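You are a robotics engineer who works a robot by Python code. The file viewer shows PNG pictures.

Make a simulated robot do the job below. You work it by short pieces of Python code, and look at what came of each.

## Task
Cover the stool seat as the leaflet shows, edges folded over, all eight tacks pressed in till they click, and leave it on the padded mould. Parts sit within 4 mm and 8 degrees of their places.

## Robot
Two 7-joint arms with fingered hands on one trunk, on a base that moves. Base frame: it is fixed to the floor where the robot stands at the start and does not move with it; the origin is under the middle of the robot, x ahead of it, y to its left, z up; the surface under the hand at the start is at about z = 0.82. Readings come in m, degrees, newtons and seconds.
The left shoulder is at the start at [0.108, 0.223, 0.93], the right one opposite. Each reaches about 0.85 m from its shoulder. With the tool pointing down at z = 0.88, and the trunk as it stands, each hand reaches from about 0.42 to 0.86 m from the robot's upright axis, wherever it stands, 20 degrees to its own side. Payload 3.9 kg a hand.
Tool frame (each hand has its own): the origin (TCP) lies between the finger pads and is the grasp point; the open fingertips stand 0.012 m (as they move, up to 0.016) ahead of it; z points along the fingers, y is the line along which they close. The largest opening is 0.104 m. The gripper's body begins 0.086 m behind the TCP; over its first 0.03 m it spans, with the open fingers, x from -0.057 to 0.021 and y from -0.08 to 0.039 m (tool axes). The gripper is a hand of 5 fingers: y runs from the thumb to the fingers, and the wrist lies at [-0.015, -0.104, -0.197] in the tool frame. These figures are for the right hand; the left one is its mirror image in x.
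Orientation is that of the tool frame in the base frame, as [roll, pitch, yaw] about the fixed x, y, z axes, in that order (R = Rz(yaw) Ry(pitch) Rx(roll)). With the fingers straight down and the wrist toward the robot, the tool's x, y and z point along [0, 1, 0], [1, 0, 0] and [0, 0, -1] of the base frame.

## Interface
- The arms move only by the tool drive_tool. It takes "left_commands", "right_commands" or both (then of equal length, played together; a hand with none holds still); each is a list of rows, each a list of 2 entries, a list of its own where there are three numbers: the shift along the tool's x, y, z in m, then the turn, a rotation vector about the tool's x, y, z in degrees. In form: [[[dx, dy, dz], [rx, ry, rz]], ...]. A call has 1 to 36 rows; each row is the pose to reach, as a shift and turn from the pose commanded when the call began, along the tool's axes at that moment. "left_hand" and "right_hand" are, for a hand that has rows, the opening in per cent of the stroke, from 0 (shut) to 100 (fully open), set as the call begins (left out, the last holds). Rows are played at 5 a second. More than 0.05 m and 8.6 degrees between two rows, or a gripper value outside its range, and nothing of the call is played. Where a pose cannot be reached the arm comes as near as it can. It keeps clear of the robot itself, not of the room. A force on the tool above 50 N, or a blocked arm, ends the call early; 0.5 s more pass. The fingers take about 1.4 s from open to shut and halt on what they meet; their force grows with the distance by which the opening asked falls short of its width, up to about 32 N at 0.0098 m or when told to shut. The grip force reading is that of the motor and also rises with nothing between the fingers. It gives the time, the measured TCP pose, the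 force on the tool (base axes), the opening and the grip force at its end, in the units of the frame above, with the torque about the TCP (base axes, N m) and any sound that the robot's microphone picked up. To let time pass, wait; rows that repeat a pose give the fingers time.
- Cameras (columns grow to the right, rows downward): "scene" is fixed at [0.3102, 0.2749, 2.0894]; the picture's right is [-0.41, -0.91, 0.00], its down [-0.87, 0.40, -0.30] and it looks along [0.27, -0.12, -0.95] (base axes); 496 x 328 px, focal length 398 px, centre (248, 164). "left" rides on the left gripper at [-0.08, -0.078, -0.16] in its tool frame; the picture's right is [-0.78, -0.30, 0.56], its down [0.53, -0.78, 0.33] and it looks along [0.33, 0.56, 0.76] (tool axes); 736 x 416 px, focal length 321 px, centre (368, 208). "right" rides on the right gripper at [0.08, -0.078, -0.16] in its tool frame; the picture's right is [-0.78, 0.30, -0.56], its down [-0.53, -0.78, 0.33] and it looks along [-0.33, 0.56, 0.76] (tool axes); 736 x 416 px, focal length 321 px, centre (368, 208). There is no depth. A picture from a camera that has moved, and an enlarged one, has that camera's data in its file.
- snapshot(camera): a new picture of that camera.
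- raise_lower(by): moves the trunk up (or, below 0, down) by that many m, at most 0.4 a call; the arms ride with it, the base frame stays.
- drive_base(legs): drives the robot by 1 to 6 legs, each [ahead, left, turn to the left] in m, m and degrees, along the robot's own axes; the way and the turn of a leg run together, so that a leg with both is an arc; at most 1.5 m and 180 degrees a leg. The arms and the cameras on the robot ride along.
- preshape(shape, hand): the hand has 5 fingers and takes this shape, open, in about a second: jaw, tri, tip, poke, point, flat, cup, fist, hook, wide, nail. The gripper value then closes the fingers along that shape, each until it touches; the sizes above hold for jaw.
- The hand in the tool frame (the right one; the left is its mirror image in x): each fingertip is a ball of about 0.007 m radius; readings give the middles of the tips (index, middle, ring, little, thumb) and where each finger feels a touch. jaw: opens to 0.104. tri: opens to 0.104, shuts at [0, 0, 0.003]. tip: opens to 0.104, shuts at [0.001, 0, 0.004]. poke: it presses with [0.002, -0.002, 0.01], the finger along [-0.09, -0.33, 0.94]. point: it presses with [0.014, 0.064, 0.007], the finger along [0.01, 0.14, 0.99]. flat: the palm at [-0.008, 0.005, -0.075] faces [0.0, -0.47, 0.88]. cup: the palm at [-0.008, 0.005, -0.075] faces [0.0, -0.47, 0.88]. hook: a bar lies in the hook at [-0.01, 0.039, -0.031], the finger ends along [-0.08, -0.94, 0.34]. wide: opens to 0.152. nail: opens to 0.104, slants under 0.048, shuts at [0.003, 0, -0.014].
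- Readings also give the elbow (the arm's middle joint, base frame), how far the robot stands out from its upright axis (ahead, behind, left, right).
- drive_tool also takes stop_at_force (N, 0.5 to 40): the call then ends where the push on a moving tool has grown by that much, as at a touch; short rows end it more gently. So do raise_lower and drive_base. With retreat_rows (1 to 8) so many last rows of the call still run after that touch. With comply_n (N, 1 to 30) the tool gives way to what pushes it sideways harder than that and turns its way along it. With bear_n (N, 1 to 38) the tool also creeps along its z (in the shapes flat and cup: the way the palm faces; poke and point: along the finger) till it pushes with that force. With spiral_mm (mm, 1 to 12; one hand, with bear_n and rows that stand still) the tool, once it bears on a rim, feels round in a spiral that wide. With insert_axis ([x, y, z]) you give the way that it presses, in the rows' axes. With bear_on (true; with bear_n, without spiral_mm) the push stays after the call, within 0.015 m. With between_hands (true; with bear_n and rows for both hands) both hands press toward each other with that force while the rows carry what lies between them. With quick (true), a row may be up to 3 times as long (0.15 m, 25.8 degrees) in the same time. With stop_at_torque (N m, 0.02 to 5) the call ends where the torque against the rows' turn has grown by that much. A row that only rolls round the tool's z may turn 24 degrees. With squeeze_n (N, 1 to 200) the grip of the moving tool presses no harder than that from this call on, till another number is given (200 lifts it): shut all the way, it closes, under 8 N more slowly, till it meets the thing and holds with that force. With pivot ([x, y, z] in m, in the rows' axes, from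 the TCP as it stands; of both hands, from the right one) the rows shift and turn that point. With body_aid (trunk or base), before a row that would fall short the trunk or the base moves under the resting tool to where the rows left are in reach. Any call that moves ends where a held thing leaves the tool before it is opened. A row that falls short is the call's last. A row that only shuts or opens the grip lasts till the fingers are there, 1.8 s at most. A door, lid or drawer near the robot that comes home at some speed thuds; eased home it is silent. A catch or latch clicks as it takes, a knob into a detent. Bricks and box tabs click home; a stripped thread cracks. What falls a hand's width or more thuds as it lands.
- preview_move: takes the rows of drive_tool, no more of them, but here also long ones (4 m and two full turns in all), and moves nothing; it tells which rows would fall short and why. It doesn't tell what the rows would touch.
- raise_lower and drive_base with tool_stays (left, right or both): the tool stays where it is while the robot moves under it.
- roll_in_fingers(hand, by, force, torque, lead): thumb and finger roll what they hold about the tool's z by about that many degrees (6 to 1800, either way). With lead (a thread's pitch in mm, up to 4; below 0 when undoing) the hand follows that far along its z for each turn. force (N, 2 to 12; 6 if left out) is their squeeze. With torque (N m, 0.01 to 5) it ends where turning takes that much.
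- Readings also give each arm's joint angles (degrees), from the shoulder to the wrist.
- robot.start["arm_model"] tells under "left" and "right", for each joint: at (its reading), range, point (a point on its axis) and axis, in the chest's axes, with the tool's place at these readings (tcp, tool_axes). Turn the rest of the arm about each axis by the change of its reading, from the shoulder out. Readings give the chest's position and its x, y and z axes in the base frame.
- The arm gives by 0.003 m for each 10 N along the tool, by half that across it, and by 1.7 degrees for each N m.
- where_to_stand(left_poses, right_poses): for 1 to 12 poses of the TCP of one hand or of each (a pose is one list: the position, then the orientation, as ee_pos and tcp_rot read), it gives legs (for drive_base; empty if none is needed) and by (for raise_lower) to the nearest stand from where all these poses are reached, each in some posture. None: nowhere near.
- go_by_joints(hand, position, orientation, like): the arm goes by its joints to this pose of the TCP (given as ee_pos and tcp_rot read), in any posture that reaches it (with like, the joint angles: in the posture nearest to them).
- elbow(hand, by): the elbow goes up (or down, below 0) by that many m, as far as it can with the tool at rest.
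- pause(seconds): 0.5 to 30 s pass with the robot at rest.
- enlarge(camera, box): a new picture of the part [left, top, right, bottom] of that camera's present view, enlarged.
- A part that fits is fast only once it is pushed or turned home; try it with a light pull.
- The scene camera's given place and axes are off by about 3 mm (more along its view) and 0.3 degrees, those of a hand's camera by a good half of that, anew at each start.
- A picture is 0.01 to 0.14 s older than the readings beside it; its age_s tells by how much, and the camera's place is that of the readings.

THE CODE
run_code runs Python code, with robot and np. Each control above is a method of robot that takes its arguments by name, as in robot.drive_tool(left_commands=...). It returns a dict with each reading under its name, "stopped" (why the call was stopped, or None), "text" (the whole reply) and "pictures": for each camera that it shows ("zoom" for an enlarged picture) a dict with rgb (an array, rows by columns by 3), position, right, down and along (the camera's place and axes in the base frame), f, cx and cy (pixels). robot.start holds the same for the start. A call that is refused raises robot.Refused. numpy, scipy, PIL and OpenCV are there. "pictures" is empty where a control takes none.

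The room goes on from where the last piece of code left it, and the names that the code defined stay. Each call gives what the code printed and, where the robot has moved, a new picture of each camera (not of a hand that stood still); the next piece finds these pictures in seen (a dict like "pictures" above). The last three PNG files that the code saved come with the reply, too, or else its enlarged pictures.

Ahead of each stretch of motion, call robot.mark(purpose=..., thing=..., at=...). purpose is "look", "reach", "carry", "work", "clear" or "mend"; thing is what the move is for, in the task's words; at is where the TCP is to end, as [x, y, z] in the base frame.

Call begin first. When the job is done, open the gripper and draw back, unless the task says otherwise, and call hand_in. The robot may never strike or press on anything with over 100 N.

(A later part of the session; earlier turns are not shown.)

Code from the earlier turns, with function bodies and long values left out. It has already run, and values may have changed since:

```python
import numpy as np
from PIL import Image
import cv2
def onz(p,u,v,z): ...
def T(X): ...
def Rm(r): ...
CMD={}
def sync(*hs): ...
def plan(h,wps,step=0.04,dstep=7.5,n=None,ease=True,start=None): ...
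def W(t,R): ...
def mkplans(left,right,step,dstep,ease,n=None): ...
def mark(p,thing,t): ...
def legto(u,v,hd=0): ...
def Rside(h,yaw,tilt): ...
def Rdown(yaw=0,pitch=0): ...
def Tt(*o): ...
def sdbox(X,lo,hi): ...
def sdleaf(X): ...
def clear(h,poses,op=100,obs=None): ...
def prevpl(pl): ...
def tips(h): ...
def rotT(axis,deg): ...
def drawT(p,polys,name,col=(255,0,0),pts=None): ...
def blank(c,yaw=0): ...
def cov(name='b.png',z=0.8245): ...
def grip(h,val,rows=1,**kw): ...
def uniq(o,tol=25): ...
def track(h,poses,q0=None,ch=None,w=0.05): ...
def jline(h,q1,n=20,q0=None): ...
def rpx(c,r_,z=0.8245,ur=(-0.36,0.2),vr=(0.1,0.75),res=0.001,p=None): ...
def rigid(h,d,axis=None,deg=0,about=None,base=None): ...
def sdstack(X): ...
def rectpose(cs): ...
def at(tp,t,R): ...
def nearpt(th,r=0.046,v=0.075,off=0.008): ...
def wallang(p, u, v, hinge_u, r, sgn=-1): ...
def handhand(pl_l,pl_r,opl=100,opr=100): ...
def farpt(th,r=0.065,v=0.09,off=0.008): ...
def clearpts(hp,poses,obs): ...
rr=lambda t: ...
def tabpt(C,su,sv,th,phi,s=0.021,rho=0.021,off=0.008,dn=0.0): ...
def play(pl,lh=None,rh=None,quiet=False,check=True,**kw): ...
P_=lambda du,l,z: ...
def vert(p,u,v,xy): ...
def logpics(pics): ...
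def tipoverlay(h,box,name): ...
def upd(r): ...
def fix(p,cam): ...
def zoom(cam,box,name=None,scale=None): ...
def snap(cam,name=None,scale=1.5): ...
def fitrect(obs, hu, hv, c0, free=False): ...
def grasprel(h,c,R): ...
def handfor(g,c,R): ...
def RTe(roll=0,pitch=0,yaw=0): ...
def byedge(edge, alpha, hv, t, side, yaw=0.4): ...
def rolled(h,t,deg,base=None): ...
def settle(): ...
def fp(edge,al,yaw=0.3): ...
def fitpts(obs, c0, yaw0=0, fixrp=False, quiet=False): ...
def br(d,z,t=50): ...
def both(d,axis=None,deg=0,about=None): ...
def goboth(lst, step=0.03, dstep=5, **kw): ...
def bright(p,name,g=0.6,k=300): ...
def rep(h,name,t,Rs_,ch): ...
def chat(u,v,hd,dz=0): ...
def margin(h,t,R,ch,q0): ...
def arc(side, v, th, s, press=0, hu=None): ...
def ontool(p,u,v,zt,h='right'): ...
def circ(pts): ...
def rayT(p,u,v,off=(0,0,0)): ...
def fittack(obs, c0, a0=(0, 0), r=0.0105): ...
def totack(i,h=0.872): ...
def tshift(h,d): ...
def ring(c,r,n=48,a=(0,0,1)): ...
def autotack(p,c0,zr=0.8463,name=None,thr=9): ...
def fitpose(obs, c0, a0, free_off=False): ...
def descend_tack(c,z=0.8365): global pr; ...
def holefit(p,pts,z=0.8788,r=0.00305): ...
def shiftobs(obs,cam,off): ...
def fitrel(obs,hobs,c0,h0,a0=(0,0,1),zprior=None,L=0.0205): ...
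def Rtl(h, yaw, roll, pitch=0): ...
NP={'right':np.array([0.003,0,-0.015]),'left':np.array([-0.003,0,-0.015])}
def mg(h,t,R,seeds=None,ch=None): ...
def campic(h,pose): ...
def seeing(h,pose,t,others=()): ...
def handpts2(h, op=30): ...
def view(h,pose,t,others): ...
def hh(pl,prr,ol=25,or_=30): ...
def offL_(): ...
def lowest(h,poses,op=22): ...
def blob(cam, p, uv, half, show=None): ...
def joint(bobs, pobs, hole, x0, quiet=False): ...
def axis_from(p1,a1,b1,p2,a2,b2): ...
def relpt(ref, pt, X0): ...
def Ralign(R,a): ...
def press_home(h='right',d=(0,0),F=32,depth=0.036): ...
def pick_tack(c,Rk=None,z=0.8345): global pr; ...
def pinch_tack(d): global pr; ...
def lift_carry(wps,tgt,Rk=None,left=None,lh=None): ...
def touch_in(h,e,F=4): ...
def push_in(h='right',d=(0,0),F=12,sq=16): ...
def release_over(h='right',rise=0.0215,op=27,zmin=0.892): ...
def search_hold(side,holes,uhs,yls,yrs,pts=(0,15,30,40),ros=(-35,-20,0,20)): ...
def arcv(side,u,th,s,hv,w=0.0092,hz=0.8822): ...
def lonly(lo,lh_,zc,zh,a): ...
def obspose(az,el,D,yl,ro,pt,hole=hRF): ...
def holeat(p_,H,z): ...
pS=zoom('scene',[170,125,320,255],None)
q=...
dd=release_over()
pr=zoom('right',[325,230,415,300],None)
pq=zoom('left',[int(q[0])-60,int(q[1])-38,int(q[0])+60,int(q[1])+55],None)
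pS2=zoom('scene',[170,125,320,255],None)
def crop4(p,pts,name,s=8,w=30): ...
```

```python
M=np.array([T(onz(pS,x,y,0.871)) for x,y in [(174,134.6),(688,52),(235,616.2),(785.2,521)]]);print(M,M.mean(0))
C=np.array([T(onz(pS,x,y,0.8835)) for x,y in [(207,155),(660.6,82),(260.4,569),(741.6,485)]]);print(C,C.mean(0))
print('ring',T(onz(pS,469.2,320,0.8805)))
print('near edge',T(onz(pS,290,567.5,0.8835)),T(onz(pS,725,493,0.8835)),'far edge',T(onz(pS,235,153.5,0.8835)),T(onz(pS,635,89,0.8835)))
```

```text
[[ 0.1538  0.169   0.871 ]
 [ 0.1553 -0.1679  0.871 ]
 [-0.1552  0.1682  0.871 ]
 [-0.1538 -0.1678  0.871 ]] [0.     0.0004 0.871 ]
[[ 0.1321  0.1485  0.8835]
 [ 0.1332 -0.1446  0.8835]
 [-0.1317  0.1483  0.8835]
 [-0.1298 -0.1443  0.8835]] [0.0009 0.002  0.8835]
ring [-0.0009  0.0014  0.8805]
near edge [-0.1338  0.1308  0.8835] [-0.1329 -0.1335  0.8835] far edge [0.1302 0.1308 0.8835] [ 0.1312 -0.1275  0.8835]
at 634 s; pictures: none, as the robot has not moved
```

```python
sync();PM=np.array([0.003,-0.0007,-0.0135]);RP=Rdown(50,0)
NP['right']=PM;print(mg('right',[0.088,-0.052,0.893],RP),mg('right',[0.088,-0.052,0.893],Rdown(45,0)))
tR=T(CMD['right'][0]);pre=np.array([0.086,-0.0505,0.903])
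wr=[W(tR+[0.001,-0.003,0.018],CMD['right'][1]),at(PM,[0.07,0.03,0.925],Rdown(44,0)),at(PM,pre,Rdown(45,0))]
p=plan('right',wr,0.035,7.5);print(len(p),lowest('right',p,0));prevpl({'right':p})
mark('reach','stool seat',pre)
r=play({'right':p+[p[-1]]})
print(tips('right')[[0,4]])
pS3=zoom('scene',[170,125,320,255],None);bright(pS3,'c.png',0.7,320)
def dark(p,box):
    r_=p['rgb'][box[1]:box[3],box[0]:box[2]].astype(float);m=(r_[...,0]-r_[...,2])<8;ys,xs=np.nonzero(m);return T(onz(p,xs.mean()+box[0]+.5,ys.mean()+box[1]+.5,0.888))
BX={'NL':(363,493,403,533),'NR':(593,453,633,493),'LN':(262,424,302,464),'FL':(310,147,350,187)}
for nm,box in BX.items(): print(nm,((dark(pS3,box)-dark(pS,box))*1000).round(2))
def shift(p1,p2,box):
    a=[cv2.cvtColor(p['rgb'][box[1]:box[3],box[0]:box[2]],cv2.COLOR_RGB2GRAY).astype(np.float32) for p in (p1,p2)]
    w=np.eye(2,3,dtype=np.float32);cv2.findTransformECC(a[0],a[1],w,cv2.MOTION_TRANSLATION);return w[:,2]
print('mould px',shift(pS,pS3,(205,610,260,655)),shift(pS,pS3,(770,515,825,570)))
```

```text
22(q7) 30(q7)
8 [(np.float64(0.892), [0.06, 0.13]), (np.float64(0.898), [0.07, 0.1]), (np.float64(0.9), [0.07, 0.07]), (np.float64(0.9), [0.08, 0.04]), (np.float64(0.898), [0.08, 0.01]), (np.float64(0.89), [0.09, -0.02]), (np.float64(0.882), [0.09, -0.04]), (np.float64(0.879), [0.09, -0.05])]
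every row is in reach
t=636.1 stopped: None
  right T [ 0.0838 -0.0539  0.8895] dcmd [-4.8 -1.7 -0. ] 0.6deg F [-0.1  0.2  0.8] M [ 0.02  0.01 -0.01] w 0.0 g 12.3 q [  86   30  -92   89 -118   54 -142]
  > right joints allow a turn about the tool's z of: [130.0, -10.0]
[[ 0.0828 -0.0483  0.9043]
 [ 0.0776 -0.0568  0.9054]]
NL [-0.72  0.02  0.  ]
NR [-0.46 -0.03  0.  ]
LN [-0.58 -0.24  0.  ]
FL [-0.57 -0.1   0.  ]
mould px [-0.0678  0.0091] [ 0.3828 -0.3103]
at 636 s; pictures: scene, right, c.png
```

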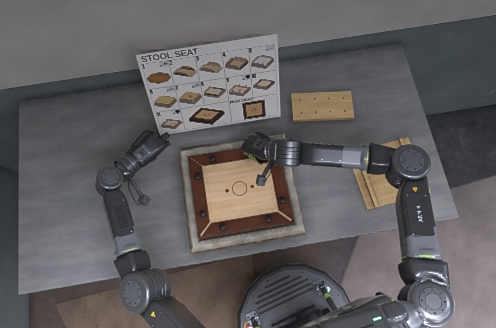

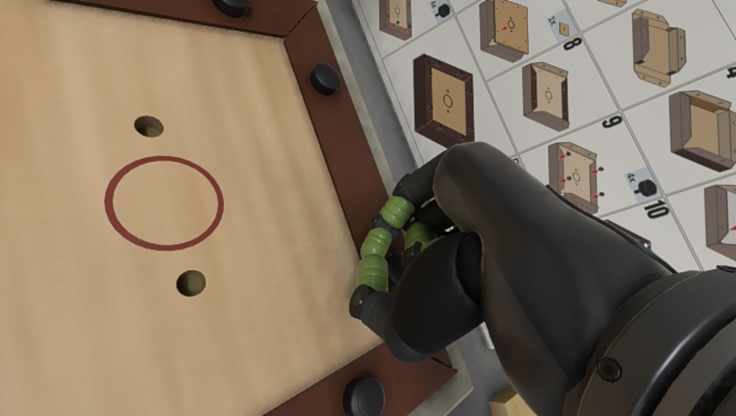

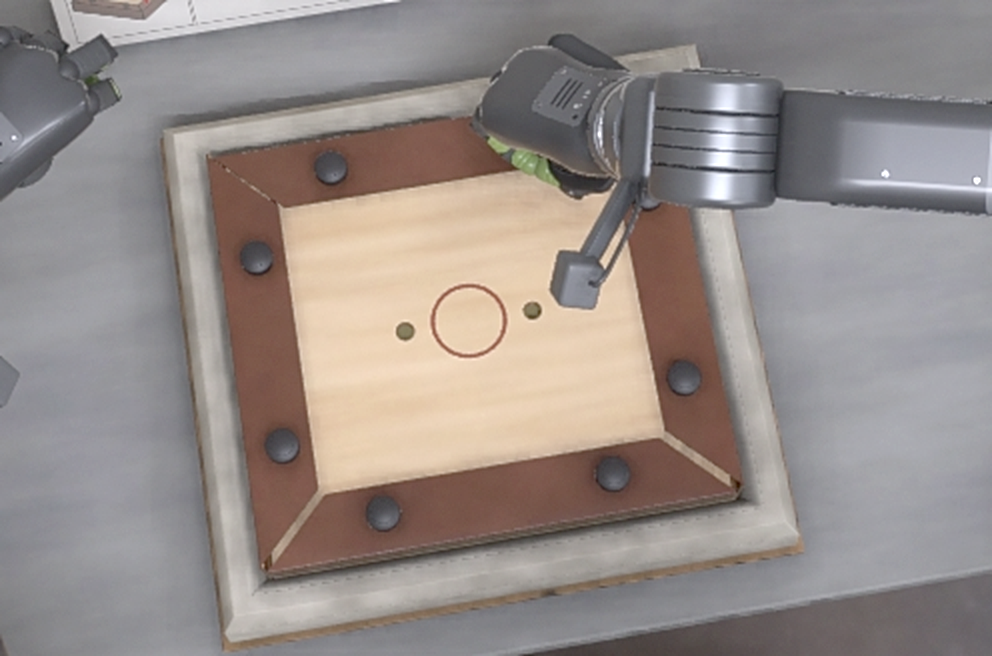

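```python
pr=snap('right')
print('FL',T(onz(pr,*(np.array([326,77])*pr['rgb'].shape[1]/736),0.891)),'RF',T(onz(pr,*(np.array([366,396])*pr['rgb'].shape[1]/736),0.891)))
sync('right');m0=tips('right')[[0,4]].mean(0);dr=np.array([np.cos(np.radians(-39)),np.sin(np.radians(-39)),0]);tk=np.array([0.106,-0.065,0.8935])
mark('work','stool seat',tk-0.014*dr)
rows=[rigid('right',(tk-0.022*dr-m0)*np.array([0.6,0.6,0.45])),rigid('right',tk-0.022*dr-m0)]+[rigid('right',tk-s*dr-m0) for s in (0.0205,0.019,0.0175,0.016,0.0148)]
r=play({'right':rows},stop_at_force=3)
print(tips('right')[[0,4]])
pS3=zoom('scene',[170,125,320,255],None)
for nm,box in BX.items(): print(nm,((dark(pS3,box)-dark(pS,box))*1000).round(2))
pr=zoom('right',[335,225,435,305],None);bright(pr,'a.png',0.6,330)
```

```text
FL [0.1055 0.0751 0.891 ] RF [ 0.0573 -0.1168  0.891 ]
t=638.1 stopped: None
  right T [ 0.0994 -0.056   0.8785] dcmd [1.3 1.  0.4] 0.2deg F [-2.8  0.9  1.5] M [-0.03 -0.04 -0.01] w 0.0 g 12.2 q [  85   29  -92   85 -116   52 -146]
  > right joints allow a turn about the tool's z of: [120.0, -10.0]
[[ 0.0984 -0.0505  0.8934]
 [ 0.0933 -0.0589  0.8945]]
NL [ 0.68 -0.22  0.  ]
NR [ 0.93 -0.3   0.  ]
LN [ 0.92 -0.46  0.  ]
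FL [ 0.82 -0.36  0.  ]
at 638 s; pictures: scene, right, a.png
```

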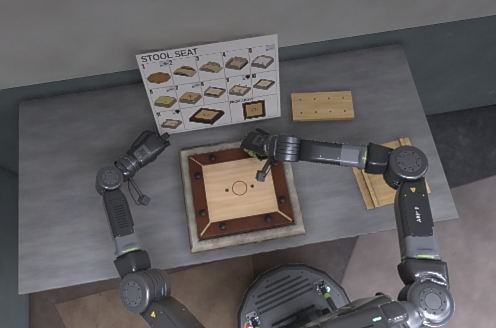

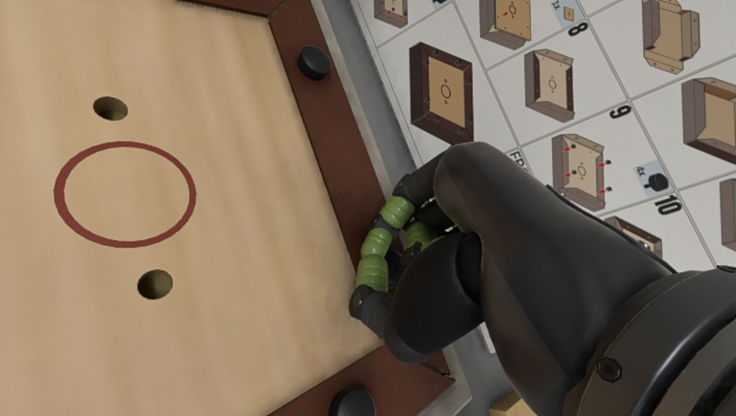

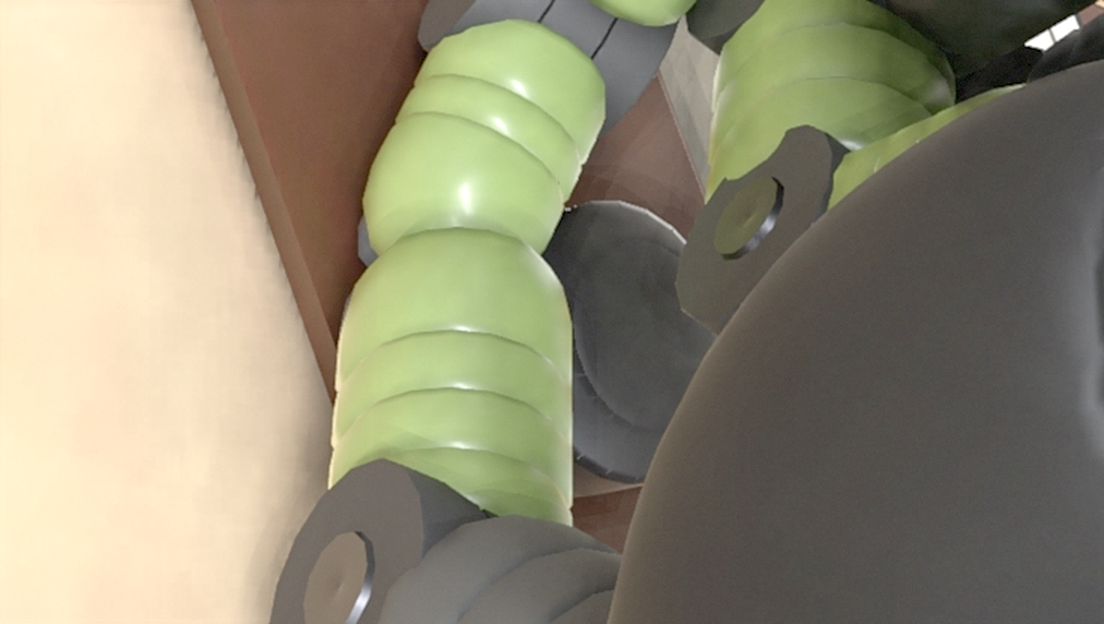

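```python
sync();tR=T(CMD['right'][0]);tL=T(CMD['left'][0])
eR=W([-0.03,-0.33,1.02],Rdown(10,10));eL=W([-0.01,0.33,1.02],Rtl('left',-35,-5,20))
wr=[W(tR+[-0.004,0.003,0.012],CMD['right'][1]),W(tR+[-0.015,-0.015,0.06],Rdown(41,1)),W([0.03,-0.2,1.0],Rdown(25,6)),eR]
wl=[W([0.09,0.27,0.99],Rtl('left',-52,-15,26)),eL]
pl=mkplans(wl,wr,0.035,7.5,True);n=len(pl['right']);print(n,[round(float(T(P)[2]),3) for P,R in pl['right']])
k=[i for i,(P,R) in enumerate(pl['right']) if T(P)[2]>0.925][0]+1
clear('right',pl['right'][k-1:],100);clear('left',pl['left'],100);prevpl(pl)
mark('clear','stool seat',T(eR[0]))
r=play({h:p[:k] for h,p in pl.items()},lh=100,quiet=True)
if not r['stopped']:
    r=play({h:p[k:] for h,p in pl.items()},rh=100,squeeze_n=200)
pS4=zoom('scene',[170,125,320,255],None);bright(pS4,'c.png',0.7,320)
BX.update({'FR':(528,112,568,152),'RN':(664,357,704,397),'RF':(627,172,667,212)})
for nm,box in BX.items(): print(nm,dark(pS4,box),((dark(pS4,box)-dark(pS,box))*1000).round(2))
print('LF',dark(pS4,(236,237,276,277)))
```

```text
12 [0.896, 0.928, 0.953, 0.97, 0.983, 0.993, 1.001, 1.008, 1.014, 1.018, 1.02, 1.02]
right 11 {'table': (0.0937, 0, [0.0, -0.059, 0.003]), 'mould': (0.0467, 0, [0.0, -0.059, 0.003]), 'leaflet': (0.1395, 0, [0.002, 0.059, 0.004]), 'stack': (0.1165, 10, [0.0, -0.059, 0.003]), 'box': (-0.0053, 0, [0.0, -0.059, 0.003])}
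left 12 {'table': (0.0906, 0, [-0.0, -0.059, 0.003]), 'mould': (0.0909, 0, [-0.0, -0.059, 0.003]), 'leaflet': (0.1236, 0, [-0.002, 0.059, 0.004]), 'stack': (0.5102, 0, [-0.002, 0.059, 0.004]), 'box': (0.0637, 0, [-0.002, 0.059, 0.004])}
every row is in reach
t=643.1 stopped: None
  left T [-0.0113  0.3296  1.02  ] dcmd [-1.3 -0.4  0. ] 0.2deg F [ 0.9 -0.8  0. ] M [ 0.01 -0.01 -0.02] w 0.1031 g 0.1 q [ 77  66 -63  82 114 -53 -45]
  right T [-0.0287 -0.3317  1.02  ] dcmd [ 1.3 -1.7  0. ] 0.5deg F [-0.2  0.  -1. ] M [-0.01 -0.02 -0.02] w 0.0918 g 0.1 q [  96   84  -82  142 -125   75 -113]
  > left joints allow a turn about the tool's z of: [90.0, -210.0]
  > right joints allow a turn about the tool's z of: [310.0, -40.0]
NL [-0.1103  0.0709  0.888 ] [ 0.94 -0.26  0.  ]
NR [-0.1098 -0.069   0.888 ] [ 0.97 -0.35  0.  ]
LN [-0.0597  0.1251  0.888 ] [ 1.22 -0.5   0.  ]
FL [0.1107 0.0717 0.888 ] [ 1.16 -0.36  0.  ]
FR [ 0.1115 -0.0684  0.888 ] [ 1.4  -0.41 -0.  ]
RN [-0.059  -0.1226  0.888 ] [ 0.99 -0.47  0.  ]
RF [ 0.061  -0.1221  0.888 ] [ 1.07 -0.21  0.  ]
LF [0.06   0.1254 0.888 ]
at 643 s; pictures: scene, right, left, c.png
```

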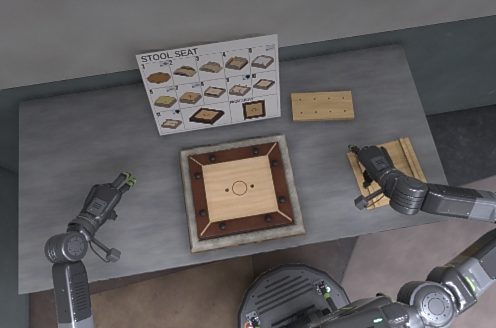

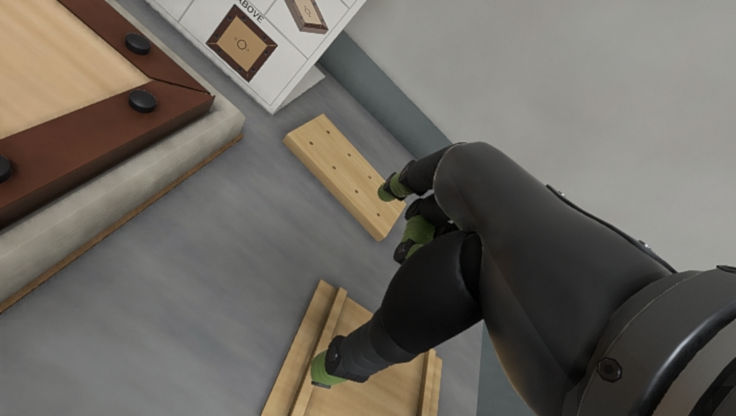

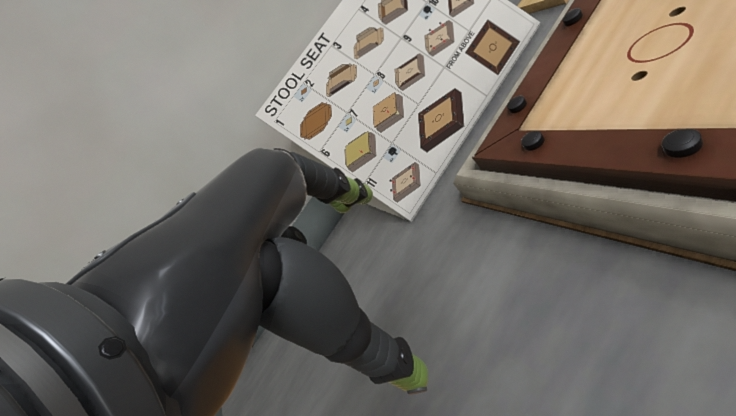

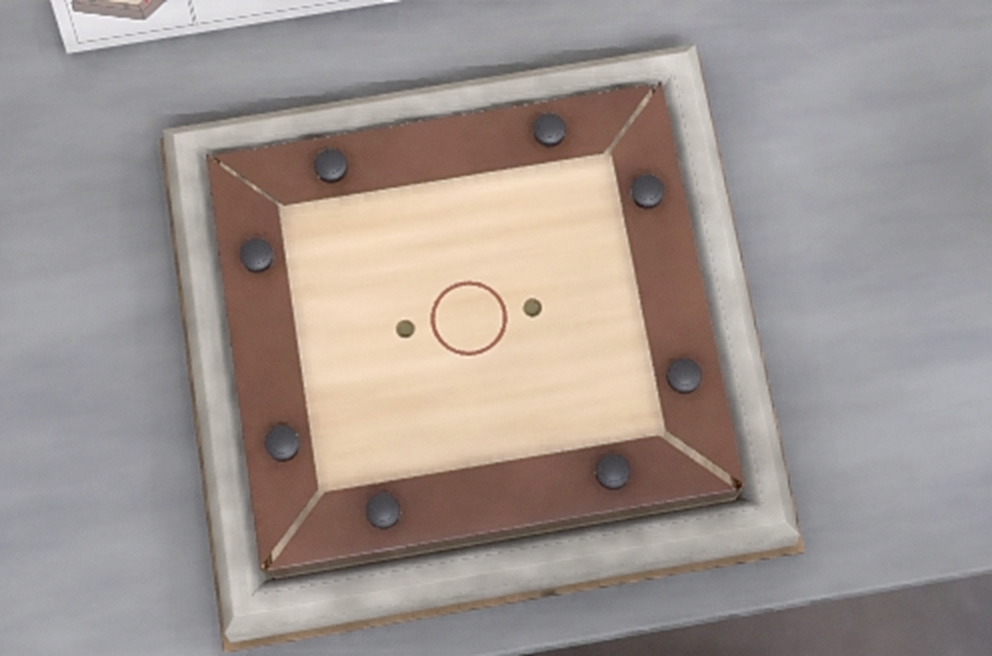

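```python
p=zoom('left',[460,0,736,200],None);bright(p,'a.png',0.65,330)
p=zoom('right',[0,0,290,200],None);bright(p,'b.png',0.65,330)
p=zoom('scene',[130,30,290,140],None);bright(p,'c.png',0.9,280)
print(T(onz(pS4,469.6,318.2,0.8805)))
```

```text
[0.0002 0.001  0.8805]
at 647 s; pictures: a.png, b.png, c.png
```

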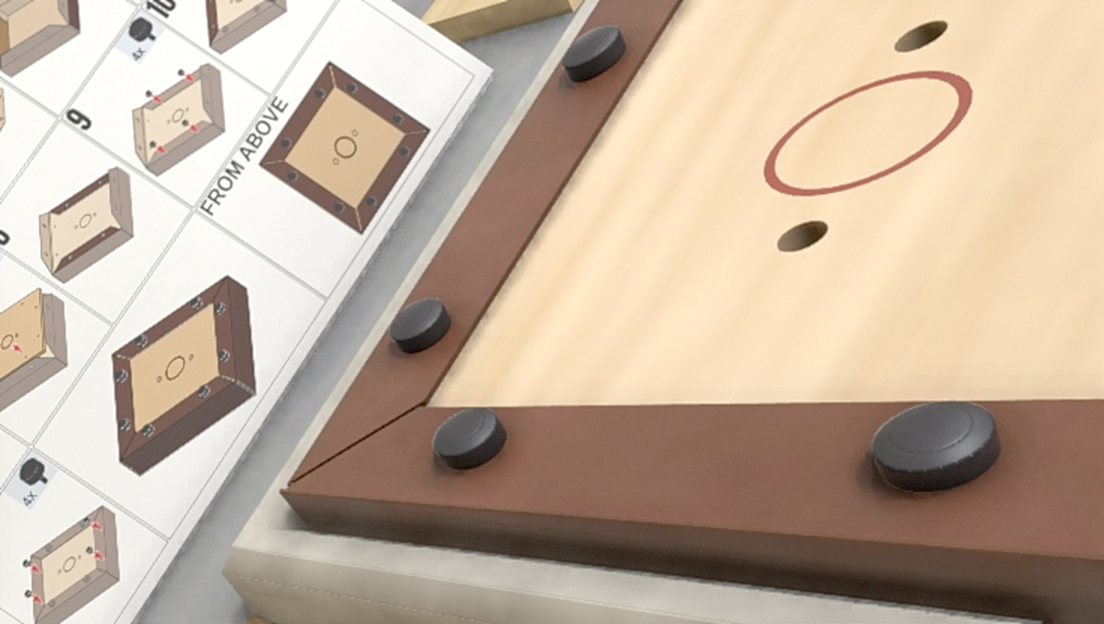

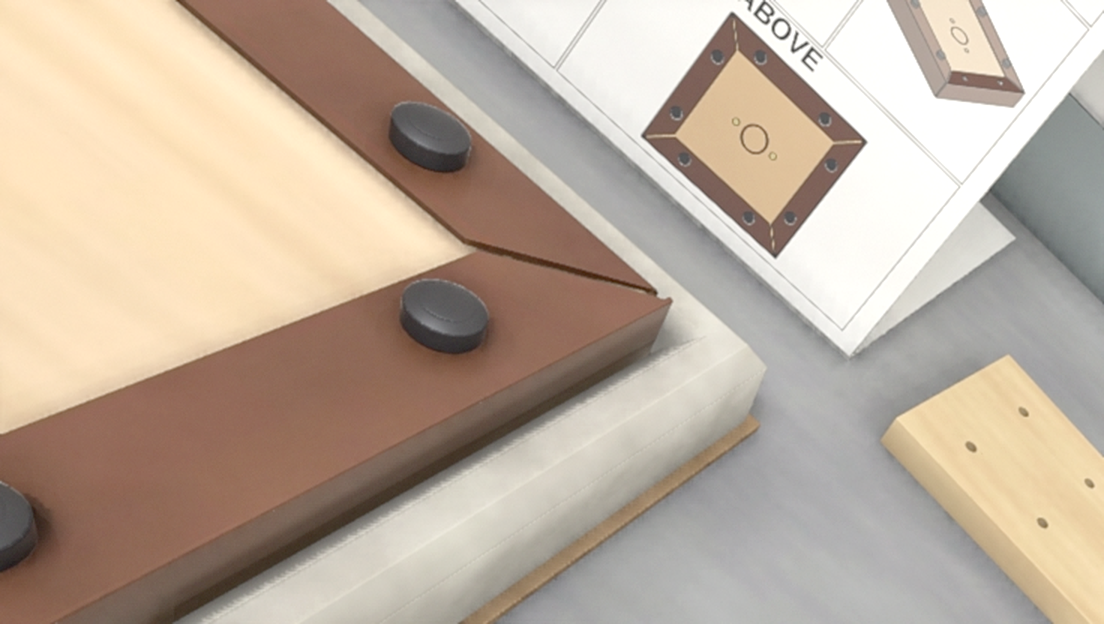

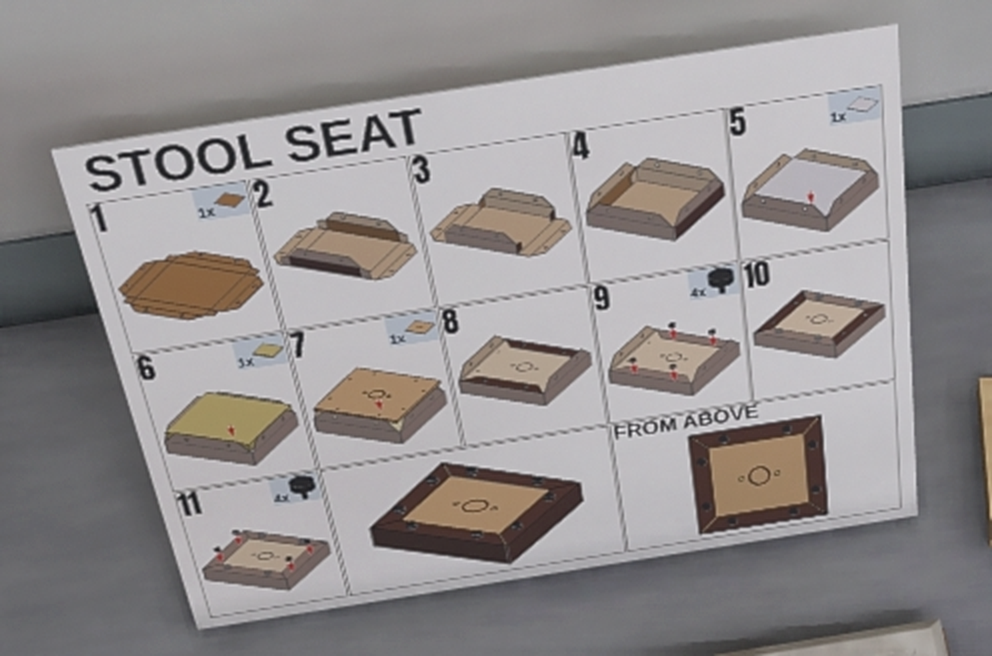

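Request:
hand_in()

```text
Handed in.
```

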